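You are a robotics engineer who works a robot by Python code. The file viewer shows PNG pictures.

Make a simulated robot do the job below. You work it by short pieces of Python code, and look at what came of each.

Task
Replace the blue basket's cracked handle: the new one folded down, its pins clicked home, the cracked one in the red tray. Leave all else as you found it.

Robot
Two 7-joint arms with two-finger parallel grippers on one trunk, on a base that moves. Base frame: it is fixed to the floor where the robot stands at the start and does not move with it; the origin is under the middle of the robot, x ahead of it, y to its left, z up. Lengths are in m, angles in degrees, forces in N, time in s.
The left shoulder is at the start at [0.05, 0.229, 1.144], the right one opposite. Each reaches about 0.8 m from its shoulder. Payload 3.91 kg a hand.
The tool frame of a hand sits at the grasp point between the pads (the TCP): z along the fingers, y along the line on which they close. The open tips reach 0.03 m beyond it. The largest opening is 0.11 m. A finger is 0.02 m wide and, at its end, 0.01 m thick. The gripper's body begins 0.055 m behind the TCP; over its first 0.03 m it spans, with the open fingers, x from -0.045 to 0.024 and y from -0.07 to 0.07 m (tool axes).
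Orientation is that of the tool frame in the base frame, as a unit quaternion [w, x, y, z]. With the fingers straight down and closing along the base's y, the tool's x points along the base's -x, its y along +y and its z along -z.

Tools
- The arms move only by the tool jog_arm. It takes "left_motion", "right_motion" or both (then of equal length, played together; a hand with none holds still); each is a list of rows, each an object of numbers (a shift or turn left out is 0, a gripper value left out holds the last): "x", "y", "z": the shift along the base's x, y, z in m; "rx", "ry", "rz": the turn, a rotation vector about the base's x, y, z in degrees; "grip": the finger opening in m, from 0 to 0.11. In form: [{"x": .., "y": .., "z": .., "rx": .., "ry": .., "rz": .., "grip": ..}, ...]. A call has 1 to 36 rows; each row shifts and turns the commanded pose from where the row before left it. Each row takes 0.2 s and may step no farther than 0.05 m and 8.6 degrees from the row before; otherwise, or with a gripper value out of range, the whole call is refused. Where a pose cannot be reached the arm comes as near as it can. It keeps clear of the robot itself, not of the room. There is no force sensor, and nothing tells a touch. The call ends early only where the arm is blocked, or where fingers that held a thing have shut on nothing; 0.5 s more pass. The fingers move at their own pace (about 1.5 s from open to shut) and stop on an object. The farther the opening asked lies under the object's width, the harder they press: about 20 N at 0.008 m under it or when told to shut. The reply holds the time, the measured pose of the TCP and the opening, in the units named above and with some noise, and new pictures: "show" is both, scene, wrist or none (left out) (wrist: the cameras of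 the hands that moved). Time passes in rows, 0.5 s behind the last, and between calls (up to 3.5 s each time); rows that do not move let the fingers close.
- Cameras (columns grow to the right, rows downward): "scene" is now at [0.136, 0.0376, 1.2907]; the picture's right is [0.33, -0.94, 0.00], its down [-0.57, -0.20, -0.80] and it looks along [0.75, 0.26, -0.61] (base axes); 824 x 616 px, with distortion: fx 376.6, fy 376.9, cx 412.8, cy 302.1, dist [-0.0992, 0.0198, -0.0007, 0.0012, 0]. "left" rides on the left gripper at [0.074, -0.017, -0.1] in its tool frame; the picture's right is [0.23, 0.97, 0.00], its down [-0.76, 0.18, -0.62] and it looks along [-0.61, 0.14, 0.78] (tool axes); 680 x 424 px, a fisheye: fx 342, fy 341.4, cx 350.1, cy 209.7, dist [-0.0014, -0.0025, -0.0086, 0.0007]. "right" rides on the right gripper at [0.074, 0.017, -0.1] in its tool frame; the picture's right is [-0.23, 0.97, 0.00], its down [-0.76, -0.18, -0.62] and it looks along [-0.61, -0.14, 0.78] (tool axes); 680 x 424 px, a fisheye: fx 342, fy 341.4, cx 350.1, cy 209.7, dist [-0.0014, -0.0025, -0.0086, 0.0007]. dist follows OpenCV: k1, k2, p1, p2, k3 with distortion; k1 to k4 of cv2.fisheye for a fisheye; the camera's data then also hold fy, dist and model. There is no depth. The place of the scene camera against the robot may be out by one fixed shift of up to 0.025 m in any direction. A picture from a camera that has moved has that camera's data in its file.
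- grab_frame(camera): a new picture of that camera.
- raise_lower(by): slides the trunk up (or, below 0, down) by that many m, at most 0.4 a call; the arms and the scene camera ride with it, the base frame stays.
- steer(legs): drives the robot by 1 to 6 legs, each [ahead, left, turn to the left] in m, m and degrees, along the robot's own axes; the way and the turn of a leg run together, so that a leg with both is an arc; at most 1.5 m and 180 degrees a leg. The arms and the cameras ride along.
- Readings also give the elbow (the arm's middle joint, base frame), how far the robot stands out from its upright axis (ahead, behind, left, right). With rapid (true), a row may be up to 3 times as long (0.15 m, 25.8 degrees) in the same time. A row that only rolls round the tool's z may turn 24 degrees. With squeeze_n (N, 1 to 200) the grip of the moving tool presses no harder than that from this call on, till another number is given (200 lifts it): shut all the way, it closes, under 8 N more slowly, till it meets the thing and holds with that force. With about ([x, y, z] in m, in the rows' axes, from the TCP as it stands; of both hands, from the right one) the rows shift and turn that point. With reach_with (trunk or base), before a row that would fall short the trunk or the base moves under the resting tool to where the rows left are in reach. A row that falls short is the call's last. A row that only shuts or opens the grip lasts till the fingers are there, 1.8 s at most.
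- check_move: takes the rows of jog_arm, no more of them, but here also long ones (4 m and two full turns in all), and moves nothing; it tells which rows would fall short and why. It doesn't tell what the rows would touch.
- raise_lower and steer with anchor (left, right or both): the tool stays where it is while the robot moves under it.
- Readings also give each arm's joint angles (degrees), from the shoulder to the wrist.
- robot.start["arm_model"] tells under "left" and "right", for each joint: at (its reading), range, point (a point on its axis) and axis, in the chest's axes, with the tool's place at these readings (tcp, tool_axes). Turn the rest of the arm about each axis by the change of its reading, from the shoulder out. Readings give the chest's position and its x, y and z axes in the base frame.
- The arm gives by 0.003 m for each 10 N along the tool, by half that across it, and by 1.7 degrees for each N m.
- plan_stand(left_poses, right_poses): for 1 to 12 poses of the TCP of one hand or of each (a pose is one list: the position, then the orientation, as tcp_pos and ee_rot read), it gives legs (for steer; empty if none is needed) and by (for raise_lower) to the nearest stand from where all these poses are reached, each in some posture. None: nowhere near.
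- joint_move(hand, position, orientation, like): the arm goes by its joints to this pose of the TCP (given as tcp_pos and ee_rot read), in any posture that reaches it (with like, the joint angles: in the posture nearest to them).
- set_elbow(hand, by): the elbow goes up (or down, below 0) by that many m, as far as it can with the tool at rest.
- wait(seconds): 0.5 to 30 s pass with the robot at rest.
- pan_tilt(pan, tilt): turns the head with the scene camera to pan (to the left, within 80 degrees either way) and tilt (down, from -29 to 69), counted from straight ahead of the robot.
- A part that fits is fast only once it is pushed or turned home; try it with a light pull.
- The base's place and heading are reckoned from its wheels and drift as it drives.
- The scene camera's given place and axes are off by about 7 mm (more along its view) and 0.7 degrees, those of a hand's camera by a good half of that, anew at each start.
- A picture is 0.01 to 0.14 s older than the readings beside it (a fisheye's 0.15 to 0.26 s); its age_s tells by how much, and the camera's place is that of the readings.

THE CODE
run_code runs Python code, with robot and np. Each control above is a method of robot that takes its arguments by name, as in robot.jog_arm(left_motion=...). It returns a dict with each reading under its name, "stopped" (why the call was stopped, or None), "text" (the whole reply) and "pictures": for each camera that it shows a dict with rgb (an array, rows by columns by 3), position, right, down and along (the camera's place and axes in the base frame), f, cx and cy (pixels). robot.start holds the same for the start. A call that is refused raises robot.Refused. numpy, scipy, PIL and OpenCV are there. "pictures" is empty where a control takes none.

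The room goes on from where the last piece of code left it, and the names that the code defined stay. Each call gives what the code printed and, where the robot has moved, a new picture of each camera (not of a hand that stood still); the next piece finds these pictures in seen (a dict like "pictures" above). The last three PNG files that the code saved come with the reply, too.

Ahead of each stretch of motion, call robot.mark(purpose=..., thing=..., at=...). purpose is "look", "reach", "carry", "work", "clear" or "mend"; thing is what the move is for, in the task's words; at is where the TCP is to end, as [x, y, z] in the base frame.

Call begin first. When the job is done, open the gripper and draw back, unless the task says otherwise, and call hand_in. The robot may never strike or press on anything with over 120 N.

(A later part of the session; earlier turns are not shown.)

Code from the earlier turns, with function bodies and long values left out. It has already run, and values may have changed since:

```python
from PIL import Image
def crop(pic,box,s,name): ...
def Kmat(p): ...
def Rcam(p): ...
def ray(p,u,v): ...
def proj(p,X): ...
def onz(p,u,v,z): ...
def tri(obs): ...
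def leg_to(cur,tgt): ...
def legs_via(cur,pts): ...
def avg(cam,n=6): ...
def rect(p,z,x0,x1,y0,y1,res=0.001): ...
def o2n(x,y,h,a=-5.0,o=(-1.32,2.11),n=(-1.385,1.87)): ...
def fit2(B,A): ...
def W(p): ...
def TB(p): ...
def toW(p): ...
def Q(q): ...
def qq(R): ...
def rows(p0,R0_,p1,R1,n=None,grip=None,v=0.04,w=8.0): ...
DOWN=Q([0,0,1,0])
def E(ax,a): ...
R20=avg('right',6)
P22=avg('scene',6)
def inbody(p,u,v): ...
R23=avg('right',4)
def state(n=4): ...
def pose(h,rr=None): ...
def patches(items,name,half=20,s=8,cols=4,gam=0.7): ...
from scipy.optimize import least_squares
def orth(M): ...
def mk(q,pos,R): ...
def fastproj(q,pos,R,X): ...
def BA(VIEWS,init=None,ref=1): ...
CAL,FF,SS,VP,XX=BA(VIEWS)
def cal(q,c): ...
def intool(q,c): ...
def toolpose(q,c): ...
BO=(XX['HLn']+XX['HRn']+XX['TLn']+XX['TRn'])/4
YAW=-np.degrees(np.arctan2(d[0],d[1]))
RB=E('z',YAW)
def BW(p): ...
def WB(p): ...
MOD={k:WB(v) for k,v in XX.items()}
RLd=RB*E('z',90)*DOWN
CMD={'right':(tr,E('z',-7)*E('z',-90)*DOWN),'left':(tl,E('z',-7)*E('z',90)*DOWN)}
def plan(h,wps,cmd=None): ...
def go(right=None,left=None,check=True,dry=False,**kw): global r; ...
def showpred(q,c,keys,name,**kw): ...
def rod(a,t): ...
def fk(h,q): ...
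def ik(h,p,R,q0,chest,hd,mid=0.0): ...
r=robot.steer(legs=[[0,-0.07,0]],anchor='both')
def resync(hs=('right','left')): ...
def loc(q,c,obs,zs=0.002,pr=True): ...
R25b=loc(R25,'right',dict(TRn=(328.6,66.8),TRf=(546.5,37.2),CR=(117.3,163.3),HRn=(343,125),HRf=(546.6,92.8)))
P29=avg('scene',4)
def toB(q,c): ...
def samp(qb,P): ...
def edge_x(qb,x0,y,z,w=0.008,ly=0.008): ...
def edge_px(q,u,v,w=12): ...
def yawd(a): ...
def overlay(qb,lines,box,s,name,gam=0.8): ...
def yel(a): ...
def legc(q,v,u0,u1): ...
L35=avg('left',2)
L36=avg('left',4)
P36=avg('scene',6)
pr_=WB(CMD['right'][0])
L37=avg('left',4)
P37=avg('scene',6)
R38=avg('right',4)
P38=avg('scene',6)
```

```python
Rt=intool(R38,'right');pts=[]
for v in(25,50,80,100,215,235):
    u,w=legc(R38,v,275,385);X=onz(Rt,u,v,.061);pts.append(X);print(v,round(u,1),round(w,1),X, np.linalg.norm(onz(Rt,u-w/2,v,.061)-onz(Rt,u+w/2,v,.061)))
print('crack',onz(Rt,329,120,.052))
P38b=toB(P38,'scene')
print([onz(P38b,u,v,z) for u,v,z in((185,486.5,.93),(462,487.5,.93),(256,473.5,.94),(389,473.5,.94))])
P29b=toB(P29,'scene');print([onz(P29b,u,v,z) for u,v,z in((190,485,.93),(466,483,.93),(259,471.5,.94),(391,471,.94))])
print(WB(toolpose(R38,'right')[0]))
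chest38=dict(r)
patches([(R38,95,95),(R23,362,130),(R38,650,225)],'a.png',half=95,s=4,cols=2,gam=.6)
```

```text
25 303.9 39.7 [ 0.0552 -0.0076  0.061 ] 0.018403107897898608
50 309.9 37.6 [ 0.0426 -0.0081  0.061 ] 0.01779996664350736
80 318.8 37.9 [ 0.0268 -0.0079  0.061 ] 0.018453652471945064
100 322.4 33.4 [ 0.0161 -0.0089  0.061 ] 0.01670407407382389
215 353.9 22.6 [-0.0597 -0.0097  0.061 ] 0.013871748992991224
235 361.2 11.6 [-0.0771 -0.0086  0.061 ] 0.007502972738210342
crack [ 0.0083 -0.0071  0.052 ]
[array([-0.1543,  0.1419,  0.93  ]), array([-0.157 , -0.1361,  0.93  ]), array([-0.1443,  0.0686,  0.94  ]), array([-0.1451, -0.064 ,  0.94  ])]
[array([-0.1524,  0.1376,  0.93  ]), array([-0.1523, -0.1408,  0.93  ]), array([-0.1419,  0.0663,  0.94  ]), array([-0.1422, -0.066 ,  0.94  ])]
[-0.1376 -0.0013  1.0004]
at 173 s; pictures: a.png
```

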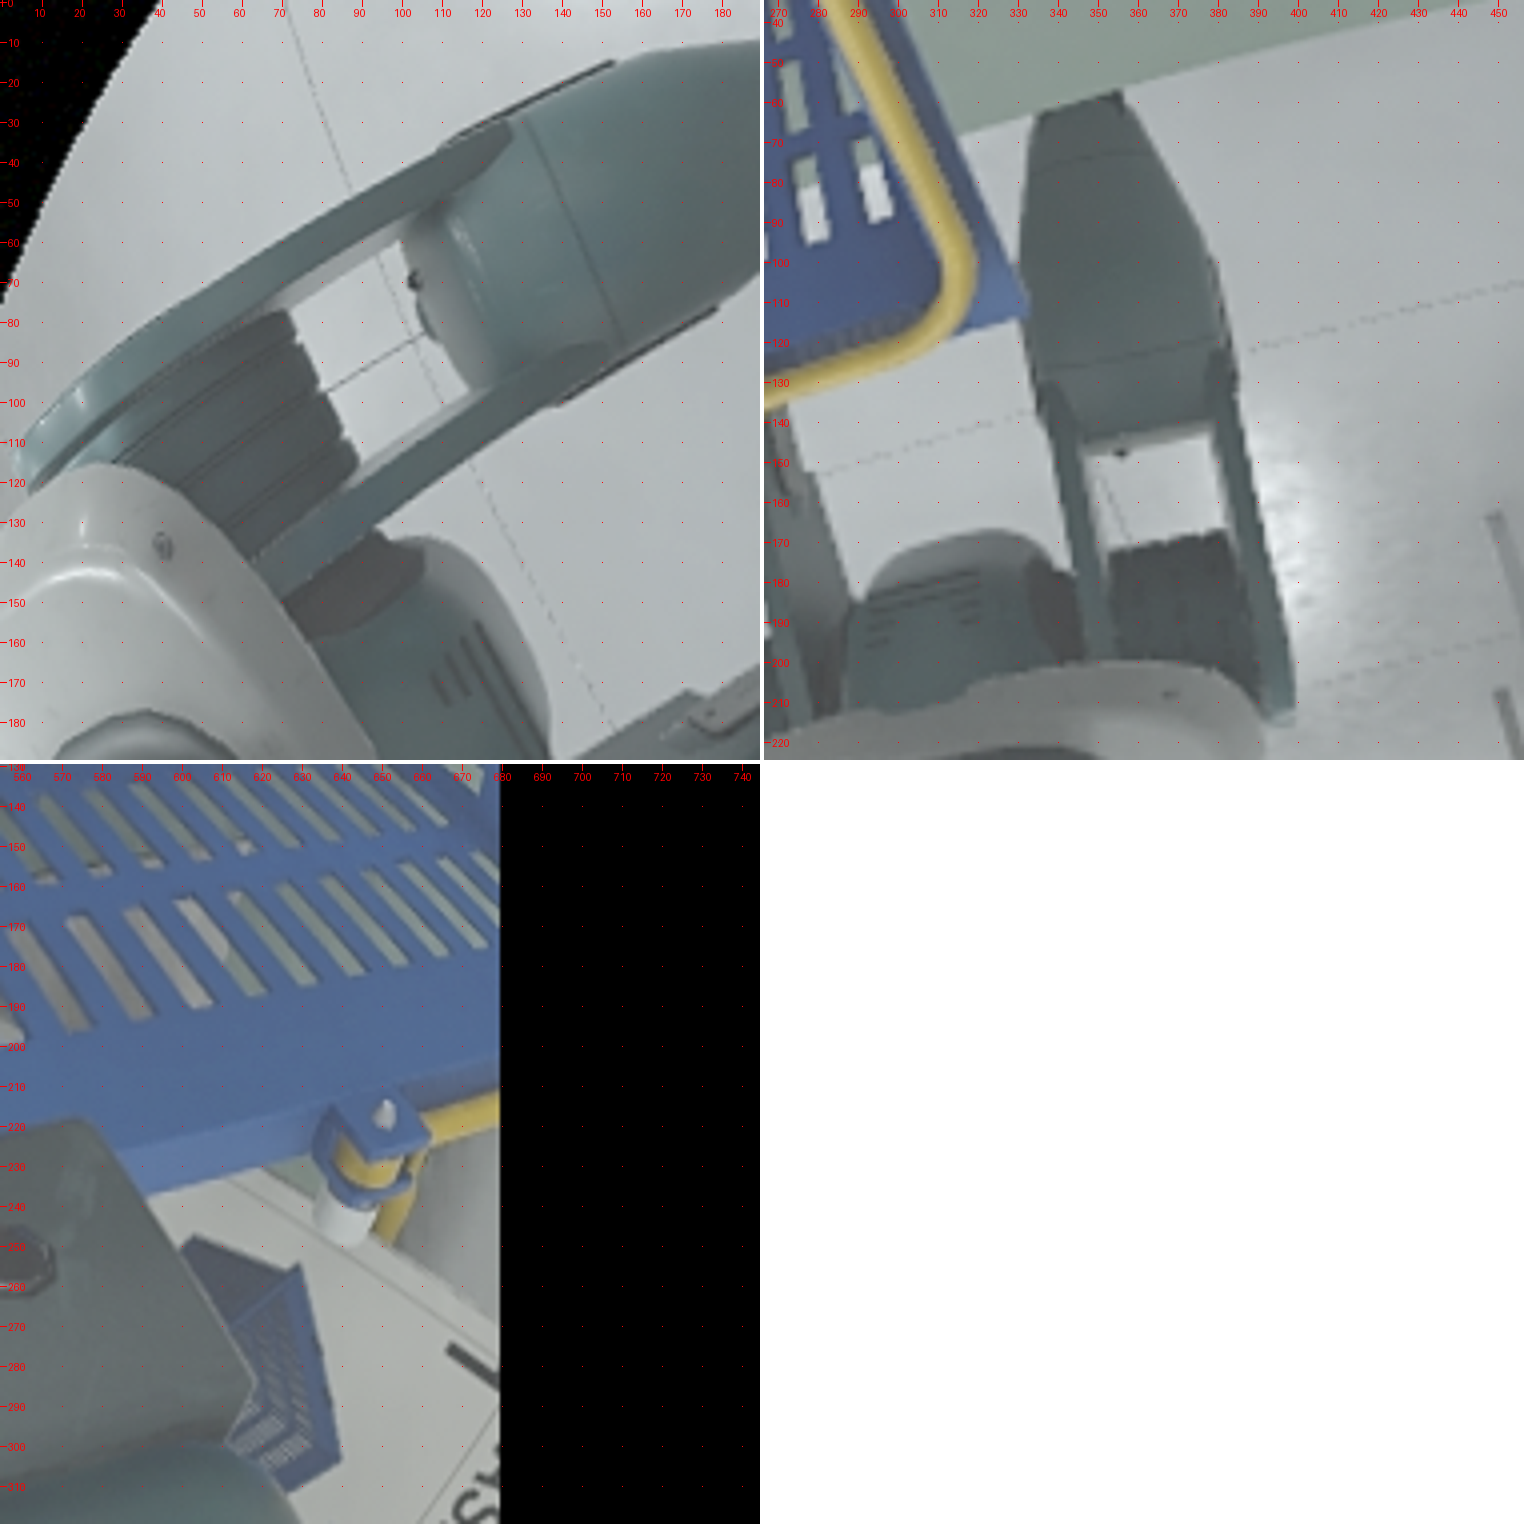

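```python
g0=np.array([-0.1463,0.0035,0.9615])
go(right=[(BW(g0+[0,0,.022]),yawd(-90.6),2,0.034),(BW(g0),None,3),(None,None,1),(None,None,1,0.0)])
R39=avg('right',4);P39=avg('scene',4);L39=avg('left',4)
robot.mark(purpose="carry", thing="cracked handle", at=BW([-0.09,0.416,0.776]).tolist())
go(right=[(BW(g0+[0,0,0.008]),None,2),(BW(g0+[0,0,0.035]),None,3)])
R40=avg('right',4);P40=avg('scene',4);L40=avg('left',4)
crop(P40,(170,310,490,530),4,'a.png');Image.fromarray(L40['rgb']).save('b.png')
```

```text
right B [-0.1454  0.0035  0.9613] err mm [ 0.9 -0.1 -0.2] deg [-0.16  0.01  0.04] grip 0.0169 [108.0, -0.8, -103.8, 104.2, -75.2, 72.8, 9.0]
right B [-0.1456  0.0026  0.9964] err mm [ 0.6 -1.  -0.1] deg [-0.16  0.01  0.04] grip 0.0169 [110.8, 0.3, -100.0, 103.6, -71.5, 76.3, 7.7]
at 176 s; pictures: scene, right, a.png, b.png
```

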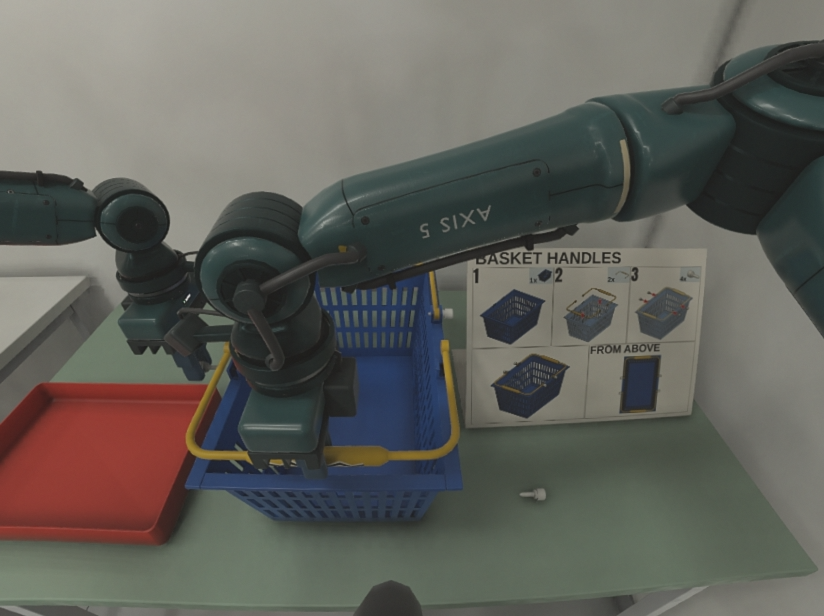

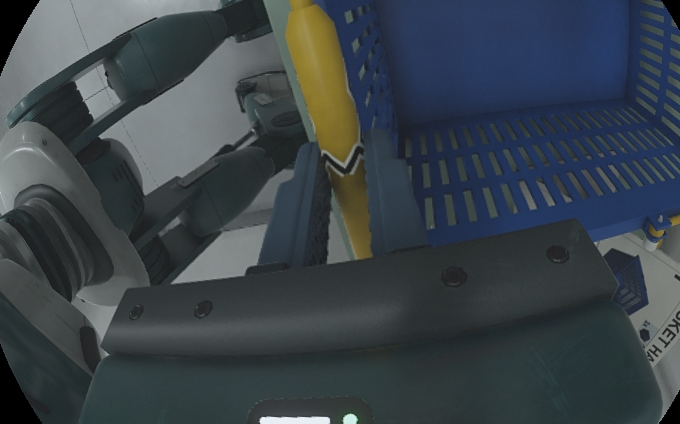

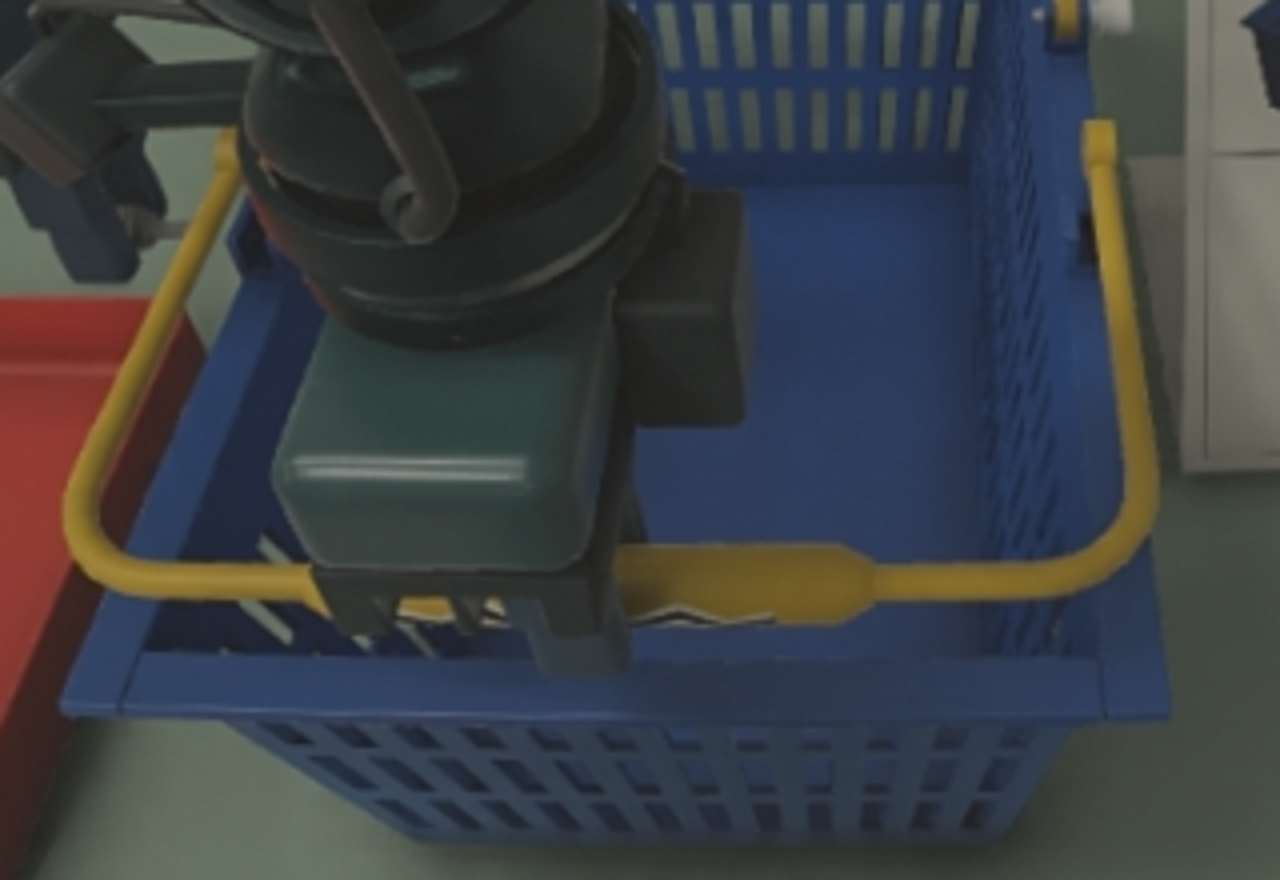

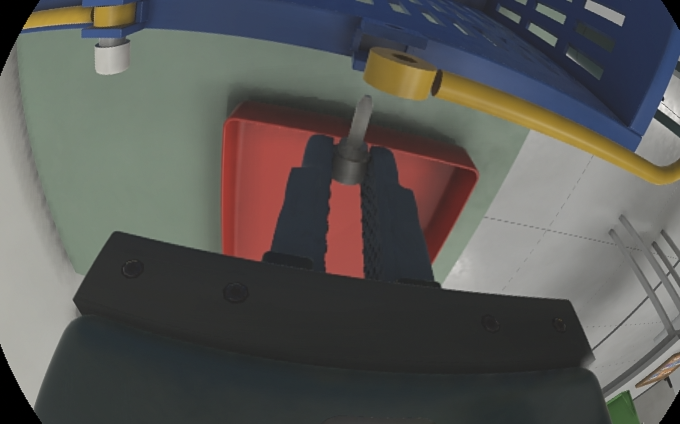

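```python
def tobody(q,c,cp,hd):
    qc=cal(q,c);Z=E('z',hd).inv();return mk(q,Z.apply(qc['position']-[cp[0],cp[1],0]),Z.as_matrix()@Rcam(qc))
def heading(rr): a=rr['chest axes'][0];return np.degrees(np.arctan2(a[1],a[0]))
A_=tobody(R23,'right',[-0.0066,-0.2016],-7.78);B_=tobody(R38,'right',chest38['chest position'],heading(chest38))
for n,a,b in(('screw',(368,207.5),(40.5,136)),('dot',(355.5,147.5),(103.5,70)),('plateend_out',(380,122),(126,30)),('plateend_in',(336,130),(151,87)),('seam2',(336,74),(215,47)),('seam2o',(362,72),(192,13))):
    print(n,tri([(A_,*a),(B_,*b)]))
def ony(q,u,v,y):
    o,d=ray(q,u,v);return o+d*(y-o[1])/d[1]
print('outer plate front edge',[ony(B_,u,v,-.172) for u,v in((110,38),(80,54),(50,72),(20,97))])
print('plate y',[ (lambda o,d:o+d*(0.08-o[0])/d[0])(*ray(A_,u,v)) for u,v in((384,125),(390,160),(396,195))])
R20b=mk(R20,WB(VP[0]['position']),RB.inv().as_matrix()@Rcam(VP[0]))
for n,(u,v,z) in dict(cornerL=(337,119,.751),cornerR=(396,208,.751),gripL=(357,139,.751),gripR=(386.5,187.5,.751),legL=(294,154,.751),legL2=(327,123,.751),legR=(368,246,.751),tabcorner=(410,208,.742),tabback=(334,90,.742),tabright=(380,252,.742),cardbase=(216.5,115.5,.744)).items(): print(n,onz(R20b,u,v,z))
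P22b=mk(P22,WB(VP[-1]['position']),RB.inv().as_matrix()@Rcam(VP[-1]))
print('floor/wall',[onz(P22b,u,v,0) for u,v in((22,413),(55,412),(594,488),(645,612),(603,578))])
R23b=toB(R23,'right');print([onz(R23b,u,v,0) for u,v in((478,35),(483,105))],[onz(R25b,u,v,0) for u,v in((100,240),)])
patches([(P22,45,400),(P22,620,550),(R23,485,70),(R20,430,215)],'a.png',half=65,s=4,cols=2,gam=.6)
```

```text
screw (array([-1.0543,  0.0065,  0.1523]), [0.0417, 0.0417])
dot (array([-0.7692,  0.0502, -0.0812]), [0.0958, 0.0958])
plateend_out (array([ 0.5472, -0.0221,  1.2923]), [0.1648, 0.1648])
plateend_in (array([-0.2673,  0.0008,  0.3032]), [0.0449, 0.0449])
seam2 (array([-0.1299, -0.0096,  0.1396]), [0.08, 0.08])
seam2o (array([ 0.1684, -0.0049,  0.703 ]), [0.1651, 0.1651])
outer plate front edge [array([ 3.6775, -0.172 ,  5.35  ]), array([ 4.0153, -0.172 ,  4.9875]), array([ 4.3307, -0.172 ,  4.5923]), array([ 5.568 , -0.172 ,  4.7961])]
plate y [array([ 0.08  , -0.1843,  0.7361]), array([ 0.08  , -0.1792,  0.8236]), array([ 0.08  , -0.1755,  0.8976])]
cornerL [ 0.4034 -0.3409  0.751 ]
cornerR [ 0.398  -0.5928  0.751 ]
gripL [ 0.4148 -0.4023  0.751 ]
gripR [ 0.4074 -0.5357  0.751 ]
legL [ 0.2881 -0.3291  0.751 ]
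legL2 [ 0.3802 -0.3322  0.751 ]
legR [ 0.2861 -0.5953  0.751 ]
tabcorner [ 0.4358 -0.6355  0.742 ]
tabback [ 0.4418 -0.2957  0.742 ]
tabright [ 0.3029 -0.6423  0.742 ]
cardbase [ 0.2275 -0.1843  0.744 ]
floor/wall [array([0.4367, 1.6415, 0.    ]), array([0.4454, 1.4905, 0.    ]), array([ 0.1003, -0.6886,  0.    ]), array([-0.2779, -0.6964, -0.    ]), array([-0.1816, -0.6072,  0.    ])]
[array([-0.7219, -0.6657,  0.    ]), array([-1.1459, -0.6889,  0.    ])] [array([-1.5713, -0.8424,  0.    ])]
at 176 s; pictures: a.png
```

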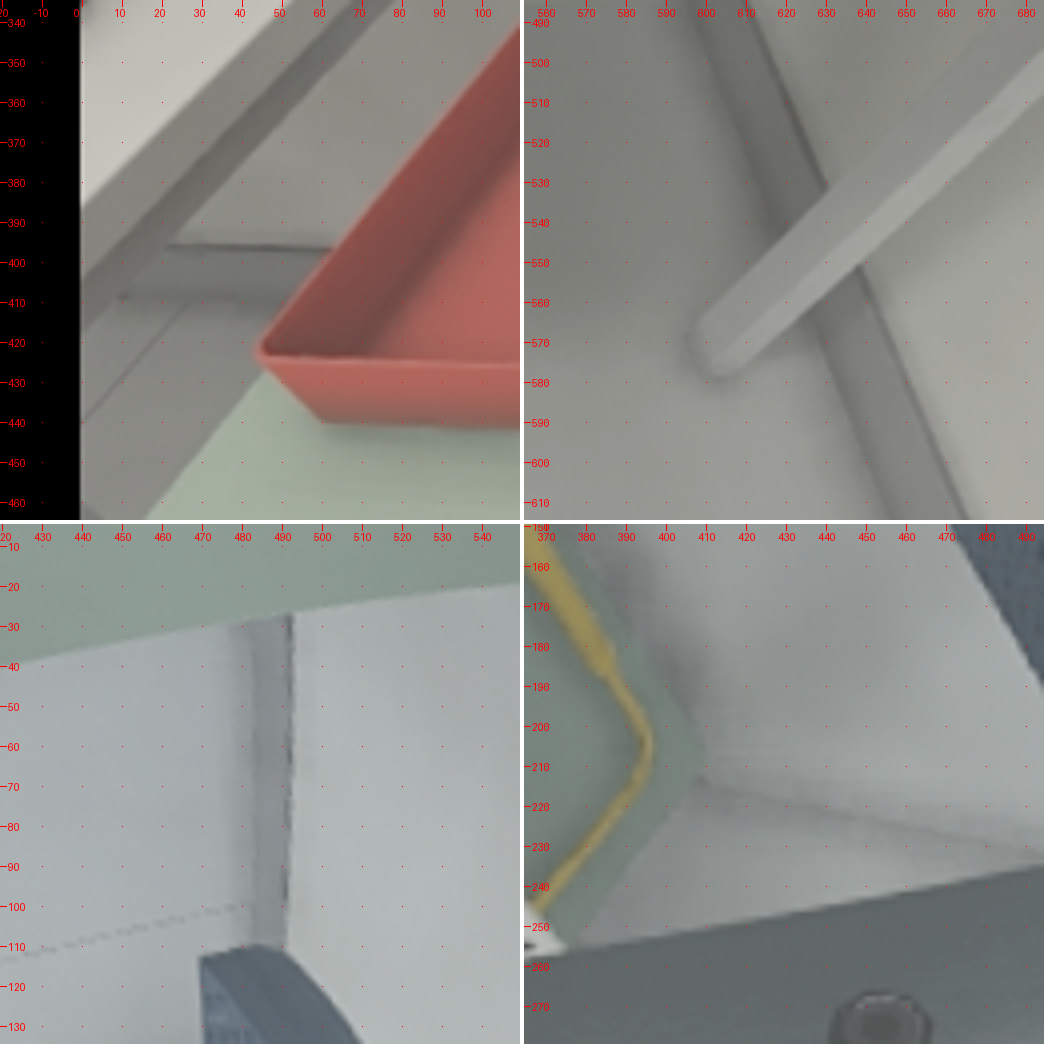

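```python
def tri2(r1,r2):
    A=np.zeros((3,3));b=np.zeros(3)
    for o,d in(r1,r2): M=np.eye(3)-np.outer(d,d);A+=M;b+=M@o
    X=np.linalg.solve(A,b);return X,round(np.linalg.norm(np.cross(X-r1[0],r1[1])),4)
mir=lambda rr:(rr[0]*[1,-1,1],rr[1]*[1,-1,1])
for n,a,b in(('screw',(368,207.5),(40.5,136)),('dot',(355.5,147.5),(103.5,70)),('plateend_out',(380,122),(126,30)),('plateend_in',(336,130),(151,87)),('seam2',(336,74),(215,47)),('seam2o',(362,72),(192,13))):
    print(n,tri2(ray(A_,*a),mir(ray(B_,*b))))
print('outer plate front edge',[ony(B_,u,v,.176) for u,v in((110,38),(80,54),(50,72),(20,97))])
for u,v in((420,216),(450,223),(485,230),(600,258),(660,270)):
    print([ony(R20b,u,v,y) for y in(-.69,-.71)])
print(onz(P22b,20,409,0),onz(P22b,50,409.5,0),onz(P22b,30,396,.1),onz(P22b,612,495,.1),onz(P22b,660,602,.1))
```

```text
screw (array([-0.028 , -0.1149,  0.8412]), np.float64(0.0011))
dot (array([ 0.0288, -0.1292,  0.7378]), np.float64(0.013))
plateend_out (array([ 0.0333, -0.1783,  0.6778]), np.float64(0.0003))
plateend_in (array([ 0.0352, -0.0832,  0.6713]), np.float64(0.0001))
seam2 (array([ 0.1125, -0.1045,  0.5783]), np.float64(0.0078))
seam2o (array([ 0.0756, -0.1661,  0.543 ]), np.float64(0.0014))
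outer plate front edge [array([0.0335, 0.176 , 0.7182]), array([0.003 , 0.176 , 0.7509]), array([-0.0255,  0.176 ,  0.7866]), array([-0.1371,  0.176 ,  0.7682])]
[array([ 0.4558, -0.69  ,  0.7303]), array([ 0.4695, -0.71  ,  0.7096])]
[array([ 0.4535, -0.69  ,  0.8285]), array([ 0.467 , -0.71  ,  0.8114])]
[array([ 0.4543, -0.69  ,  0.9264]), array([ 0.4679, -0.71  ,  0.9128])]
[array([ 0.4466, -0.69  ,  1.1928]), array([ 0.4599, -0.71  ,  1.1888])]
[array([ 0.4492, -0.69  ,  1.3165]), array([ 0.4626, -0.71  ,  1.3169])]
[0.4573 1.6678 0.    ] [0.4578 1.5235 0.    ] [0.4503 1.5469 0.1   ] [ 0.0271 -0.6867  0.1   ] [-0.2758 -0.6956  0.1   ]
at 176 s; pictures: none, as the robot has not moved
```

```python
Rt=intool(R40,'right');print('housing',onz(Rt,128,289,-.055),onz(Rt,579,219,-.055),onz(Rt,101,348,-.07),onz(Rt,618,287,-.07))
def basepose():
    c=r['chest position'];return [c[0],c[1],heading(r)]
def stand(x,y,h): w=BW([x,y,0]);return [w[0],w[1],h+YAW]
robot.mark(purpose="carry", thing="cracked handle", at=BW([-0.09,0.416,0.777]).tolist())
ok=go(right=[(BW([-0.135,0.0,1.03]),None,3),(BW([-0.11,-0.04,1.04]),yawd(-120),5)],left=[(BW([-0.015,0.25,1.0]),None,3),(BW([-0.08,0.37,1.10]),None,5)])
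if ok:
    r=robot.steer(legs=legs_via(basepose(),[stand(-0.47,0.06,55)]));print(r['stopped'],WB(r['chest position']),heading(r)-YAW,r['stands out']);resync()
    r=robot.pan_tilt(pan=-5,tilt=42)
    go(right=[(BW([-0.17,0.40,1.0]),yawd(-84),6),(BW([-0.09,0.416,0.88]),yawd(-90),4)])
```

```text
housing [ 0.0219 -0.0543 -0.055 ] [ 0.0218  0.0557 -0.055 ] [ 0.015  -0.0647 -0.07  ] [ 0.0152  0.06   -0.07  ]
right B [-0.1095 -0.0404  1.0398] err mm [ 0.4 -0.5 -0.2] deg [ 0.05  0.15 -0.23] grip 0.0169 [116.9, 8.9, -101.0, 102.8, -64.9, 78.6, 26.9]
left B [-0.0794  0.3709  1.1011] err mm [0.7 0.8 1.1] deg [-0.16  0.01  0.09] grip 0.0143 [-23.7, 100.1, 43.3, 102.5, 103.8, -106.4, 112.3]
stopped in leg 1: the robot was blocked (the scanner: something stands in the base's way); the commanded pose is now the measured one [-0.451   0.0069  1.1443] 30.474759672071663 [0.426, 0.295, 0.593, 0.311]
CHECK: right hand would fall short: row 6, 8, 9, 10 (row 6: joint 2 at its end (1 is at the shoulder); short by 0.008 m and 0.0 degrees; no clear posture reaches the last pose from here; it does with the base 0.1 m ahead and 0.0 to the left; it does with the tool turned by [30.0, -3.0, 0.0] degrees about the base axes; with reach_with the robot looks for a place from which the rows are in reach)
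at 186 s; pictures: scene, right, left
```

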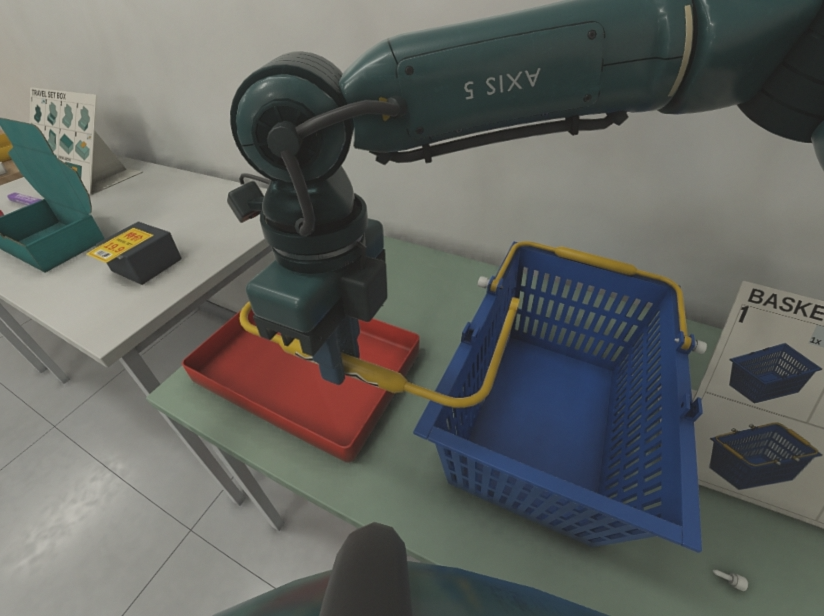

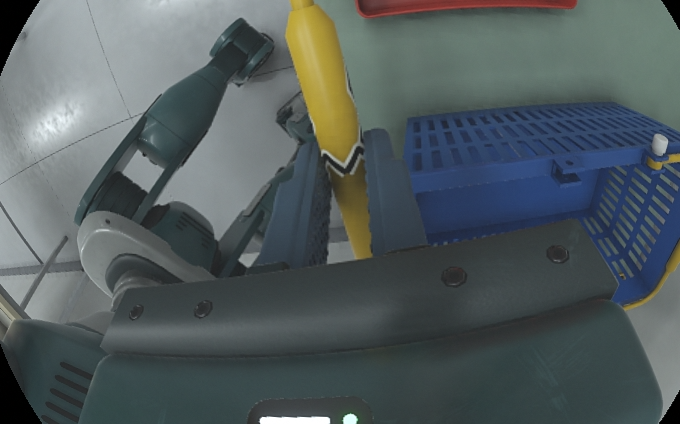

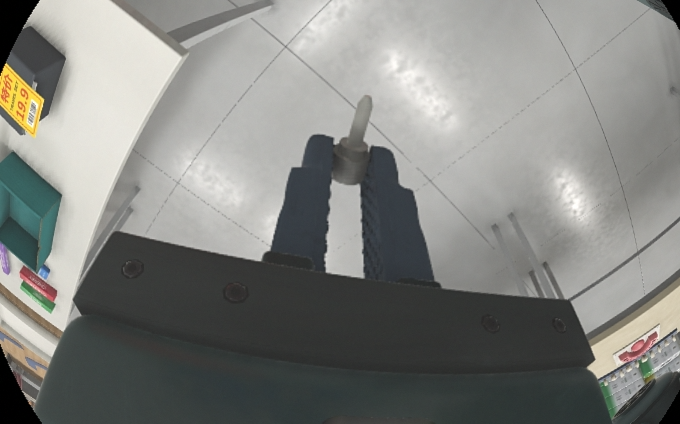

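```python
r=robot.steer(legs=legs_via(basepose(),[stand(-0.51,0.2,45)]));print(r['stopped'],WB(r['chest position']),heading(r)-YAW,r['stands out']);resync()
print(WB(pose('right')[0]))
if not r['stopped']:
    go(right=[(BW([-0.14,0.42,0.98]),yawd(-86),3),(BW([-0.09,0.416,0.87]),yawd(-90),4)])
P41=avg('scene',3);R41=avg('right',3)
```

```text
None [-0.5118  0.2004  1.144 ] 45.33240791859549 [0.427, 0.295, 0.593, 0.311]
[-0.2913  0.4774  1.0388]
Traceback (most recent call last):
  File "code60", line 5, in <module>
    go(right=[(BW([-0.14,0.42,0.98]),yawd(-86),3),(BW([-0.09,0.416,0.87]),yawd(-90),4)])
    ~~^^^^^^^^^^^^^^^^^^^^^^^^^^^^^^^^^^^^^^^^^^^^^^^^^^^^^^^^^^^^^^^^^^^^^^^^^^^^^^^^^^
  File "code38", line 33, in go
    r=robot.jog_arm(**a,**kw);CMD.update(e)
Refused: row 1 steps farther than a row can; nothing moved
at 188 s; pictures: scene, right, left
```

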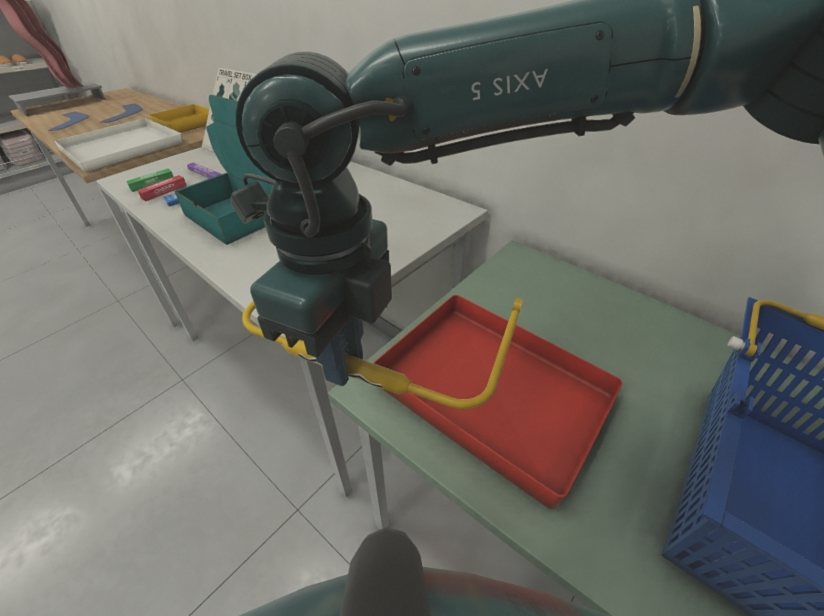

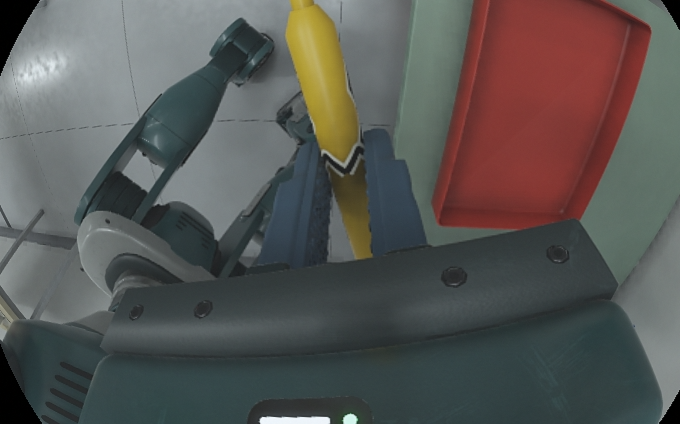

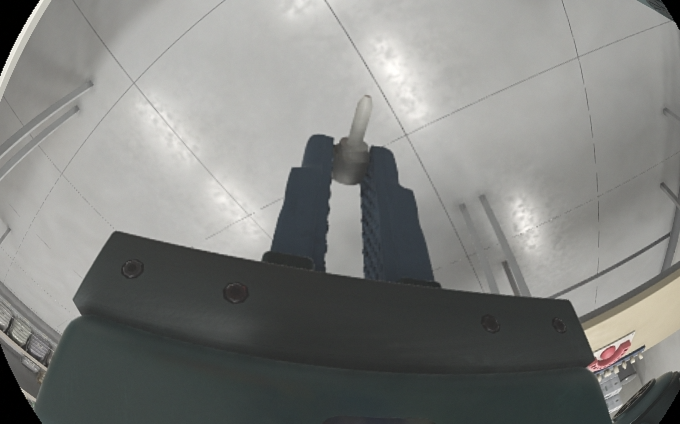

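```python
_rows=rows
def rows(p0,R0_,p1,R1,n=None,grip=None,v=0.04,w=8.0):
    if n:
        n=max(n,int(np.ceil(np.linalg.norm(np.array(p1)-p0)/0.048)),int(np.ceil(np.degrees((R1*R0_.inv()).magnitude())/8.4)))
    return _rows(p0,R0_,p1,R1,n,grip,v,w)
P41=avg('scene',3);R41=avg('right',3);P41b=toB(P41,'scene');R41b=toB(R41,'right')
print(tri([(P41b,561,501),(R41b,432,213)]),tri([(P41b,455,295),(R41b,653,27)]))
cs=np.array([onz(P41b,u,v,.785) for u,v in((561,501),(624,381),(455,294))]);print(cs)
ctr=(cs[0]+cs[2])/2;d=cs[2]-cs[1];ty=-np.degrees(np.arctan2(d[0],d[1]));print(ctr,ty)
tp=np.array([ctr[0]-0.066,ctr[1],0.80])
go(right=[(BW(tp+[-0.06,0.01,0.17]),yawd(-86+ty),4),(BW(tp+[-0.005,0,0.06]),yawd(-90+ty),3),(BW(tp),None,3)])
R42=avg('right',3)
```

```text
(array([-0.1441,  0.2439,  0.7625]), [0.0094, 0.0094]) (array([0.1194, 0.6037, 0.7653]), [0.0008, 0.0008])
[[-0.1456  0.2435  0.785 ]
 [ 0.1085  0.2428  0.785 ]
 [ 0.103   0.5938  0.785 ]]
[-0.0213  0.4186  0.785 ] 0.896496984168844
right B [-0.087   0.4188  0.7993] err mm [ 0.4  0.1 -0.7] deg [0.08 0.08 0.09] grip 0.0169 [93.3, 29.8, -123.6, 95.4, -89.8, 57.9, 19.0]
at 191 s; pictures: scene, right
```

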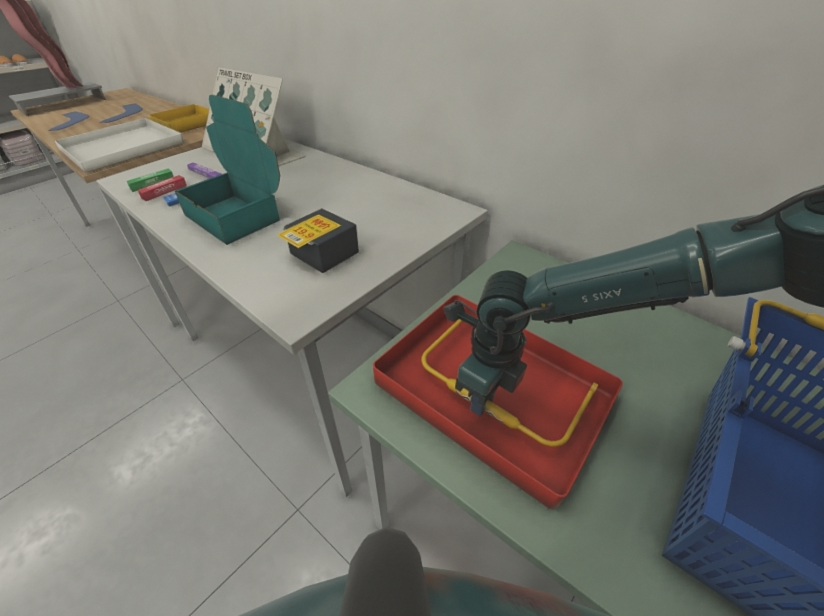

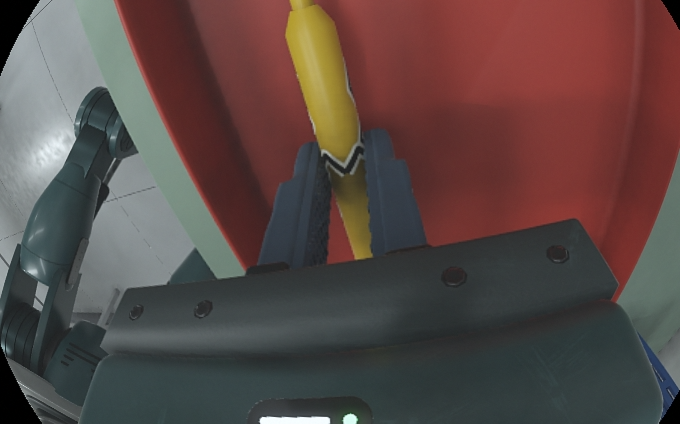

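```python
tp[2]=0.7765
go(right=[(BW(tp),None,3),(None,None,1),(None,None,1,0.036)])
robot.mark(purpose="clear", thing="cracked handle", at=BW([-0.03,0.17,1.14]).tolist())
go(right=[(BW(tp+[0,0,0.06]),None,2),(BW([-0.08,0.39,1.0]),yawd(-120),4),(BW([-0.06,0.31,1.1]),yawd(-160),5),(BW([-0.02,0.17,1.14]),yawd(-215),7)])
print(WB(r['right_elbow']))
Image.fromarray(robot.grab_frame(camera='scene')['pictures']['scene']['rgb']).save('a.png')
robot.mark(purpose="reach", thing="new handle", at=BW([0.40,-0.469,0.775]).tolist())
r=robot.steer(legs=legs_via(basepose(),[stand(-0.50,-0.30,80)]));print(r['stopped'],WB(r['chest position']),heading(r)-YAW,r['stands out']);resync()
r=robot.pan_tilt(pan=-60,tilt=38)
```

```text
right B [-0.0861  0.4193  0.7765] err mm [1.3 0.5 0. ] deg [0.01 0.16 0.  ] grip 0.0358 [90.2, 28.8, -124.2, 92.7, -91.4, 55.9, 18.8]
right B [-0.0187  0.1702  1.1398] err mm [ 1.3  0.  -0.2] deg [0.23 0.28 0.16] grip 0.0358 [149.9, 78.2, -119.0, 115.1, -66.1, 112.0, 118.9]
[-0.0686 -0.1023  1.2134]
None [-0.4999 -0.3061  1.1449] 80.6061124334814 [0.422, 0.295, 0.593, 0.594]
at 200 s; pictures: scene, right, left, a.png
```

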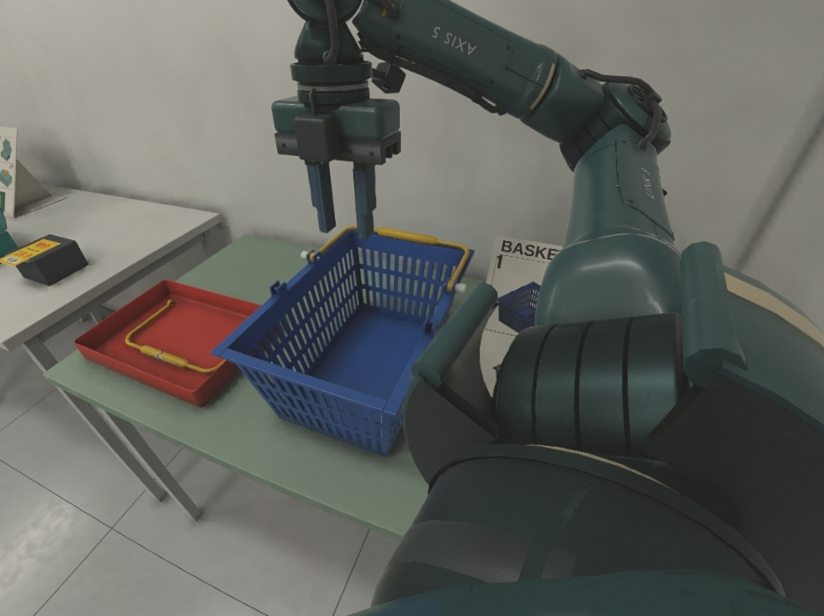

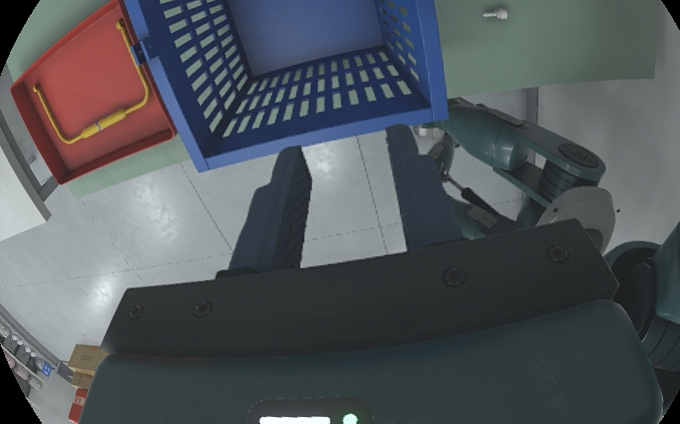

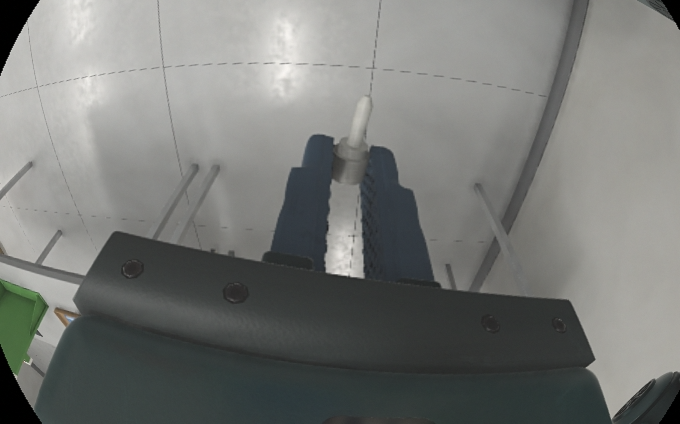

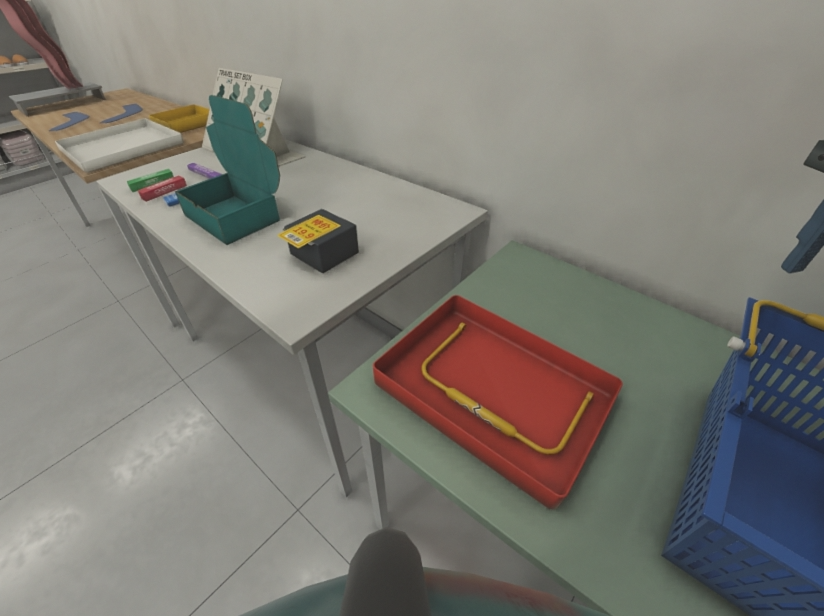

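```python
R43=avg('right',3);P43=avg('scene',3)
def refit(obs):
    """obs: (picture, camera, model point, pixel); fits the planar pose of the frame"""
    global BO,RB,YAW
    qs=[cal(q,c) for q,c,_,_ in obs]
    def f(x):
        Z=E('z',YAW+x[2]);return np.concatenate([fastproj(q,q['position'],Rcam(q),Z.apply(o[2])+BO+[x[0],x[1],0])[0]-o[3] for q,o in zip(qs,obs)])
    s=least_squares(f,np.zeros(3),x_scale=[.001,.001,.1]);print('frame shift',s.x,'res',np.round(s.fun,1))
    BO=BO+[s.x[0],s.x[1],0];YAW+=s.x[2];RB=E('z',YAW)
mv=lambda p:E('z',-0.55).apply(np.array(p)-[-.152,0,0])+[-.1553,.0042,0]
refit([(R43,'right',mv(MOD['CL']),(197,173)),(R43,'right',mv(MOD['CR']),(448,119)),(P43,'scene',mv(MOD['CL']),(211,352)),(P43,'scene',mv(MOD['HRf']),(461,288)),(P43,'scene',mv(MOD['HLf']),(305,254))])
R43b=toB(R43,'right');print(onz(R43b,653,78,.742),onz(R43b,450,98,.742),onz(R43b,502,14,.75),WB(r['chest position']),heading(r)-YAW)
crop(R43,(420,60,680,290),4.5,'a.png')
r=robot.steer(legs=legs_via(basepose(),[stand(-0.425,-0.31,82)]));print(r['stopped'],WB(r['chest position']),heading(r)-YAW,r['stands out']);resync()
```

```text
frame shift [-0.0038  0.0029 -0.0566] res [ 0.7 -4.   2.4 -0.1 -4.4 -1.5 -1.1  1.5 -0.8  0.2]
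[-0.2021 -0.6308  0.742 ] [-0.2114 -0.1819  0.742 ] [-0.0828 -0.2747  0.75  ] [-0.4951 -0.3074  1.1454] 80.61550596719313
stopped in leg 1: the robot was blocked (the scanner: something stands in the base's way); the commanded pose is now the measured one [-0.4327 -0.311   1.1447] 81.94127569370976 [0.423, 0.295, 0.593, 0.594]
at 205 s; pictures: scene, right, left, a.png
```

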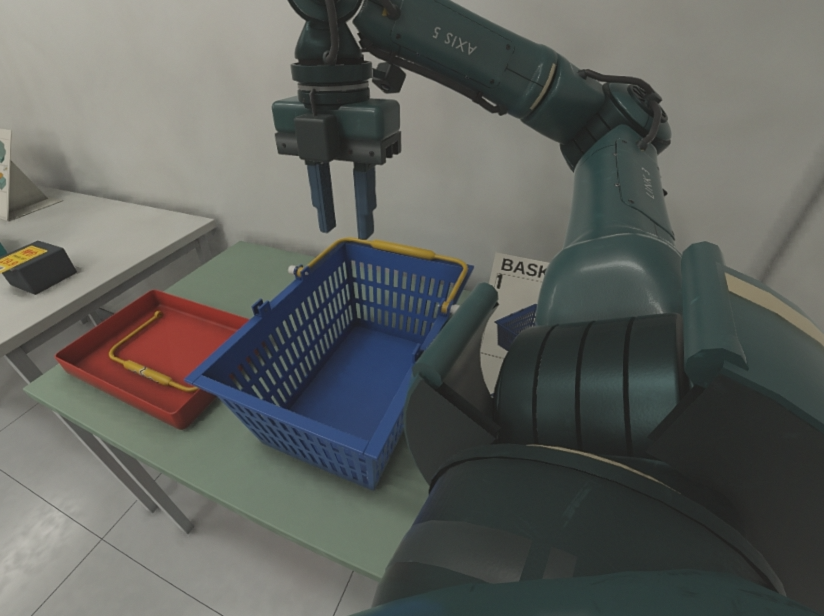

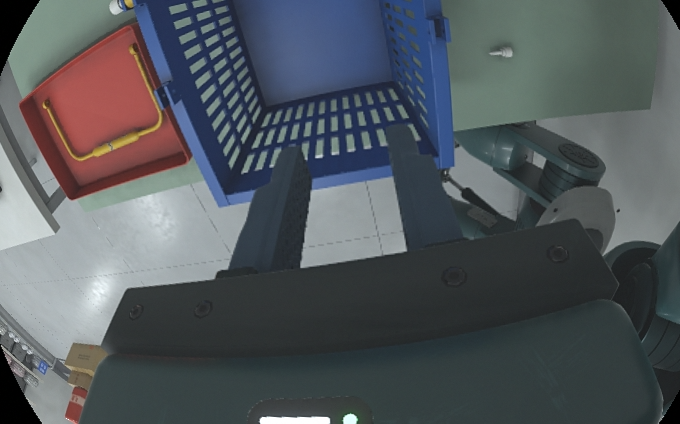

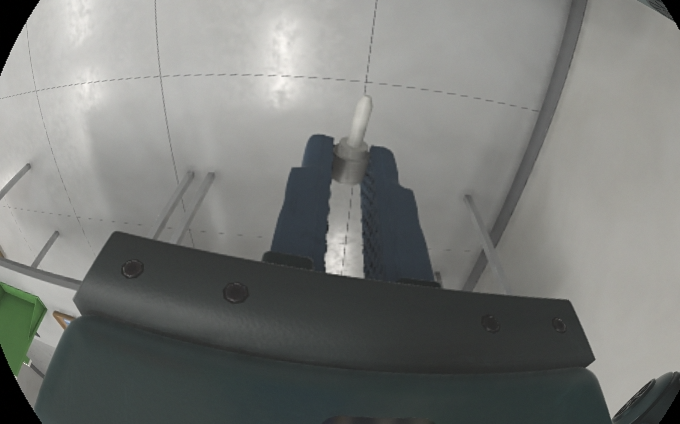

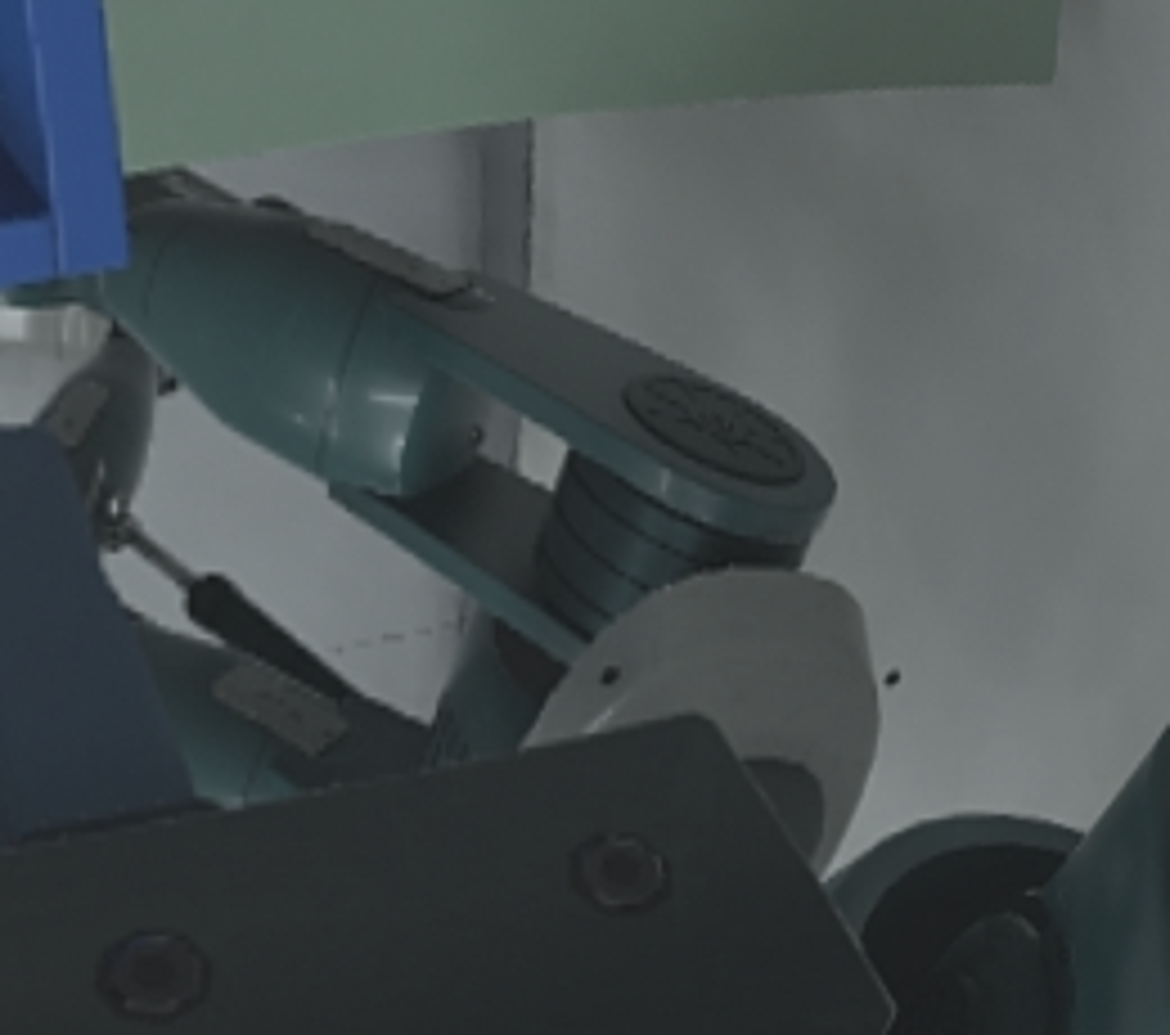

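```python
def ori(yaw,tilt): return RB*E('z',yaw)*E('y',-tilt)*E('z',-270)*DOWN
go(right=[(BW([0.18,-0.2,1.14]),RB*E('y',-8)*E('z',-222)*DOWN,6),(BW([0.34,-0.41,1.10]),ori(0,20),7,0.028)])
print(WB(r['right_elbow']),r['stands out'])
R44=avg('right',4);P44=avg('scene',3)
def bright(q,name,s=2,gam=.65,box=None):
    a=np.clip((q['rgb']/255.)**gam*255,0,255).astype(np.uint8);crop(a,box or (0,0,a.shape[1],a.shape[0]),s,name)
bright(R44,'a.png')
```

```text
CHECK: right hand would fall short: row 1, 2, 3, 4, 5, 6, 7, 8, 9, 10, 11, 12, 13 (row 1: joint 1, 6 at its end (1 is at the shoulder); short by 0.008 m and 1.0 degrees; another posture of the arm reaches the last pose; with reach_with the robot looks for a place from which the rows are in reach)
[ 0.103  -0.2863  1.2083] [0.423, 0.295, 0.593, 0.594]
at 205 s; pictures: scene, a.png
```

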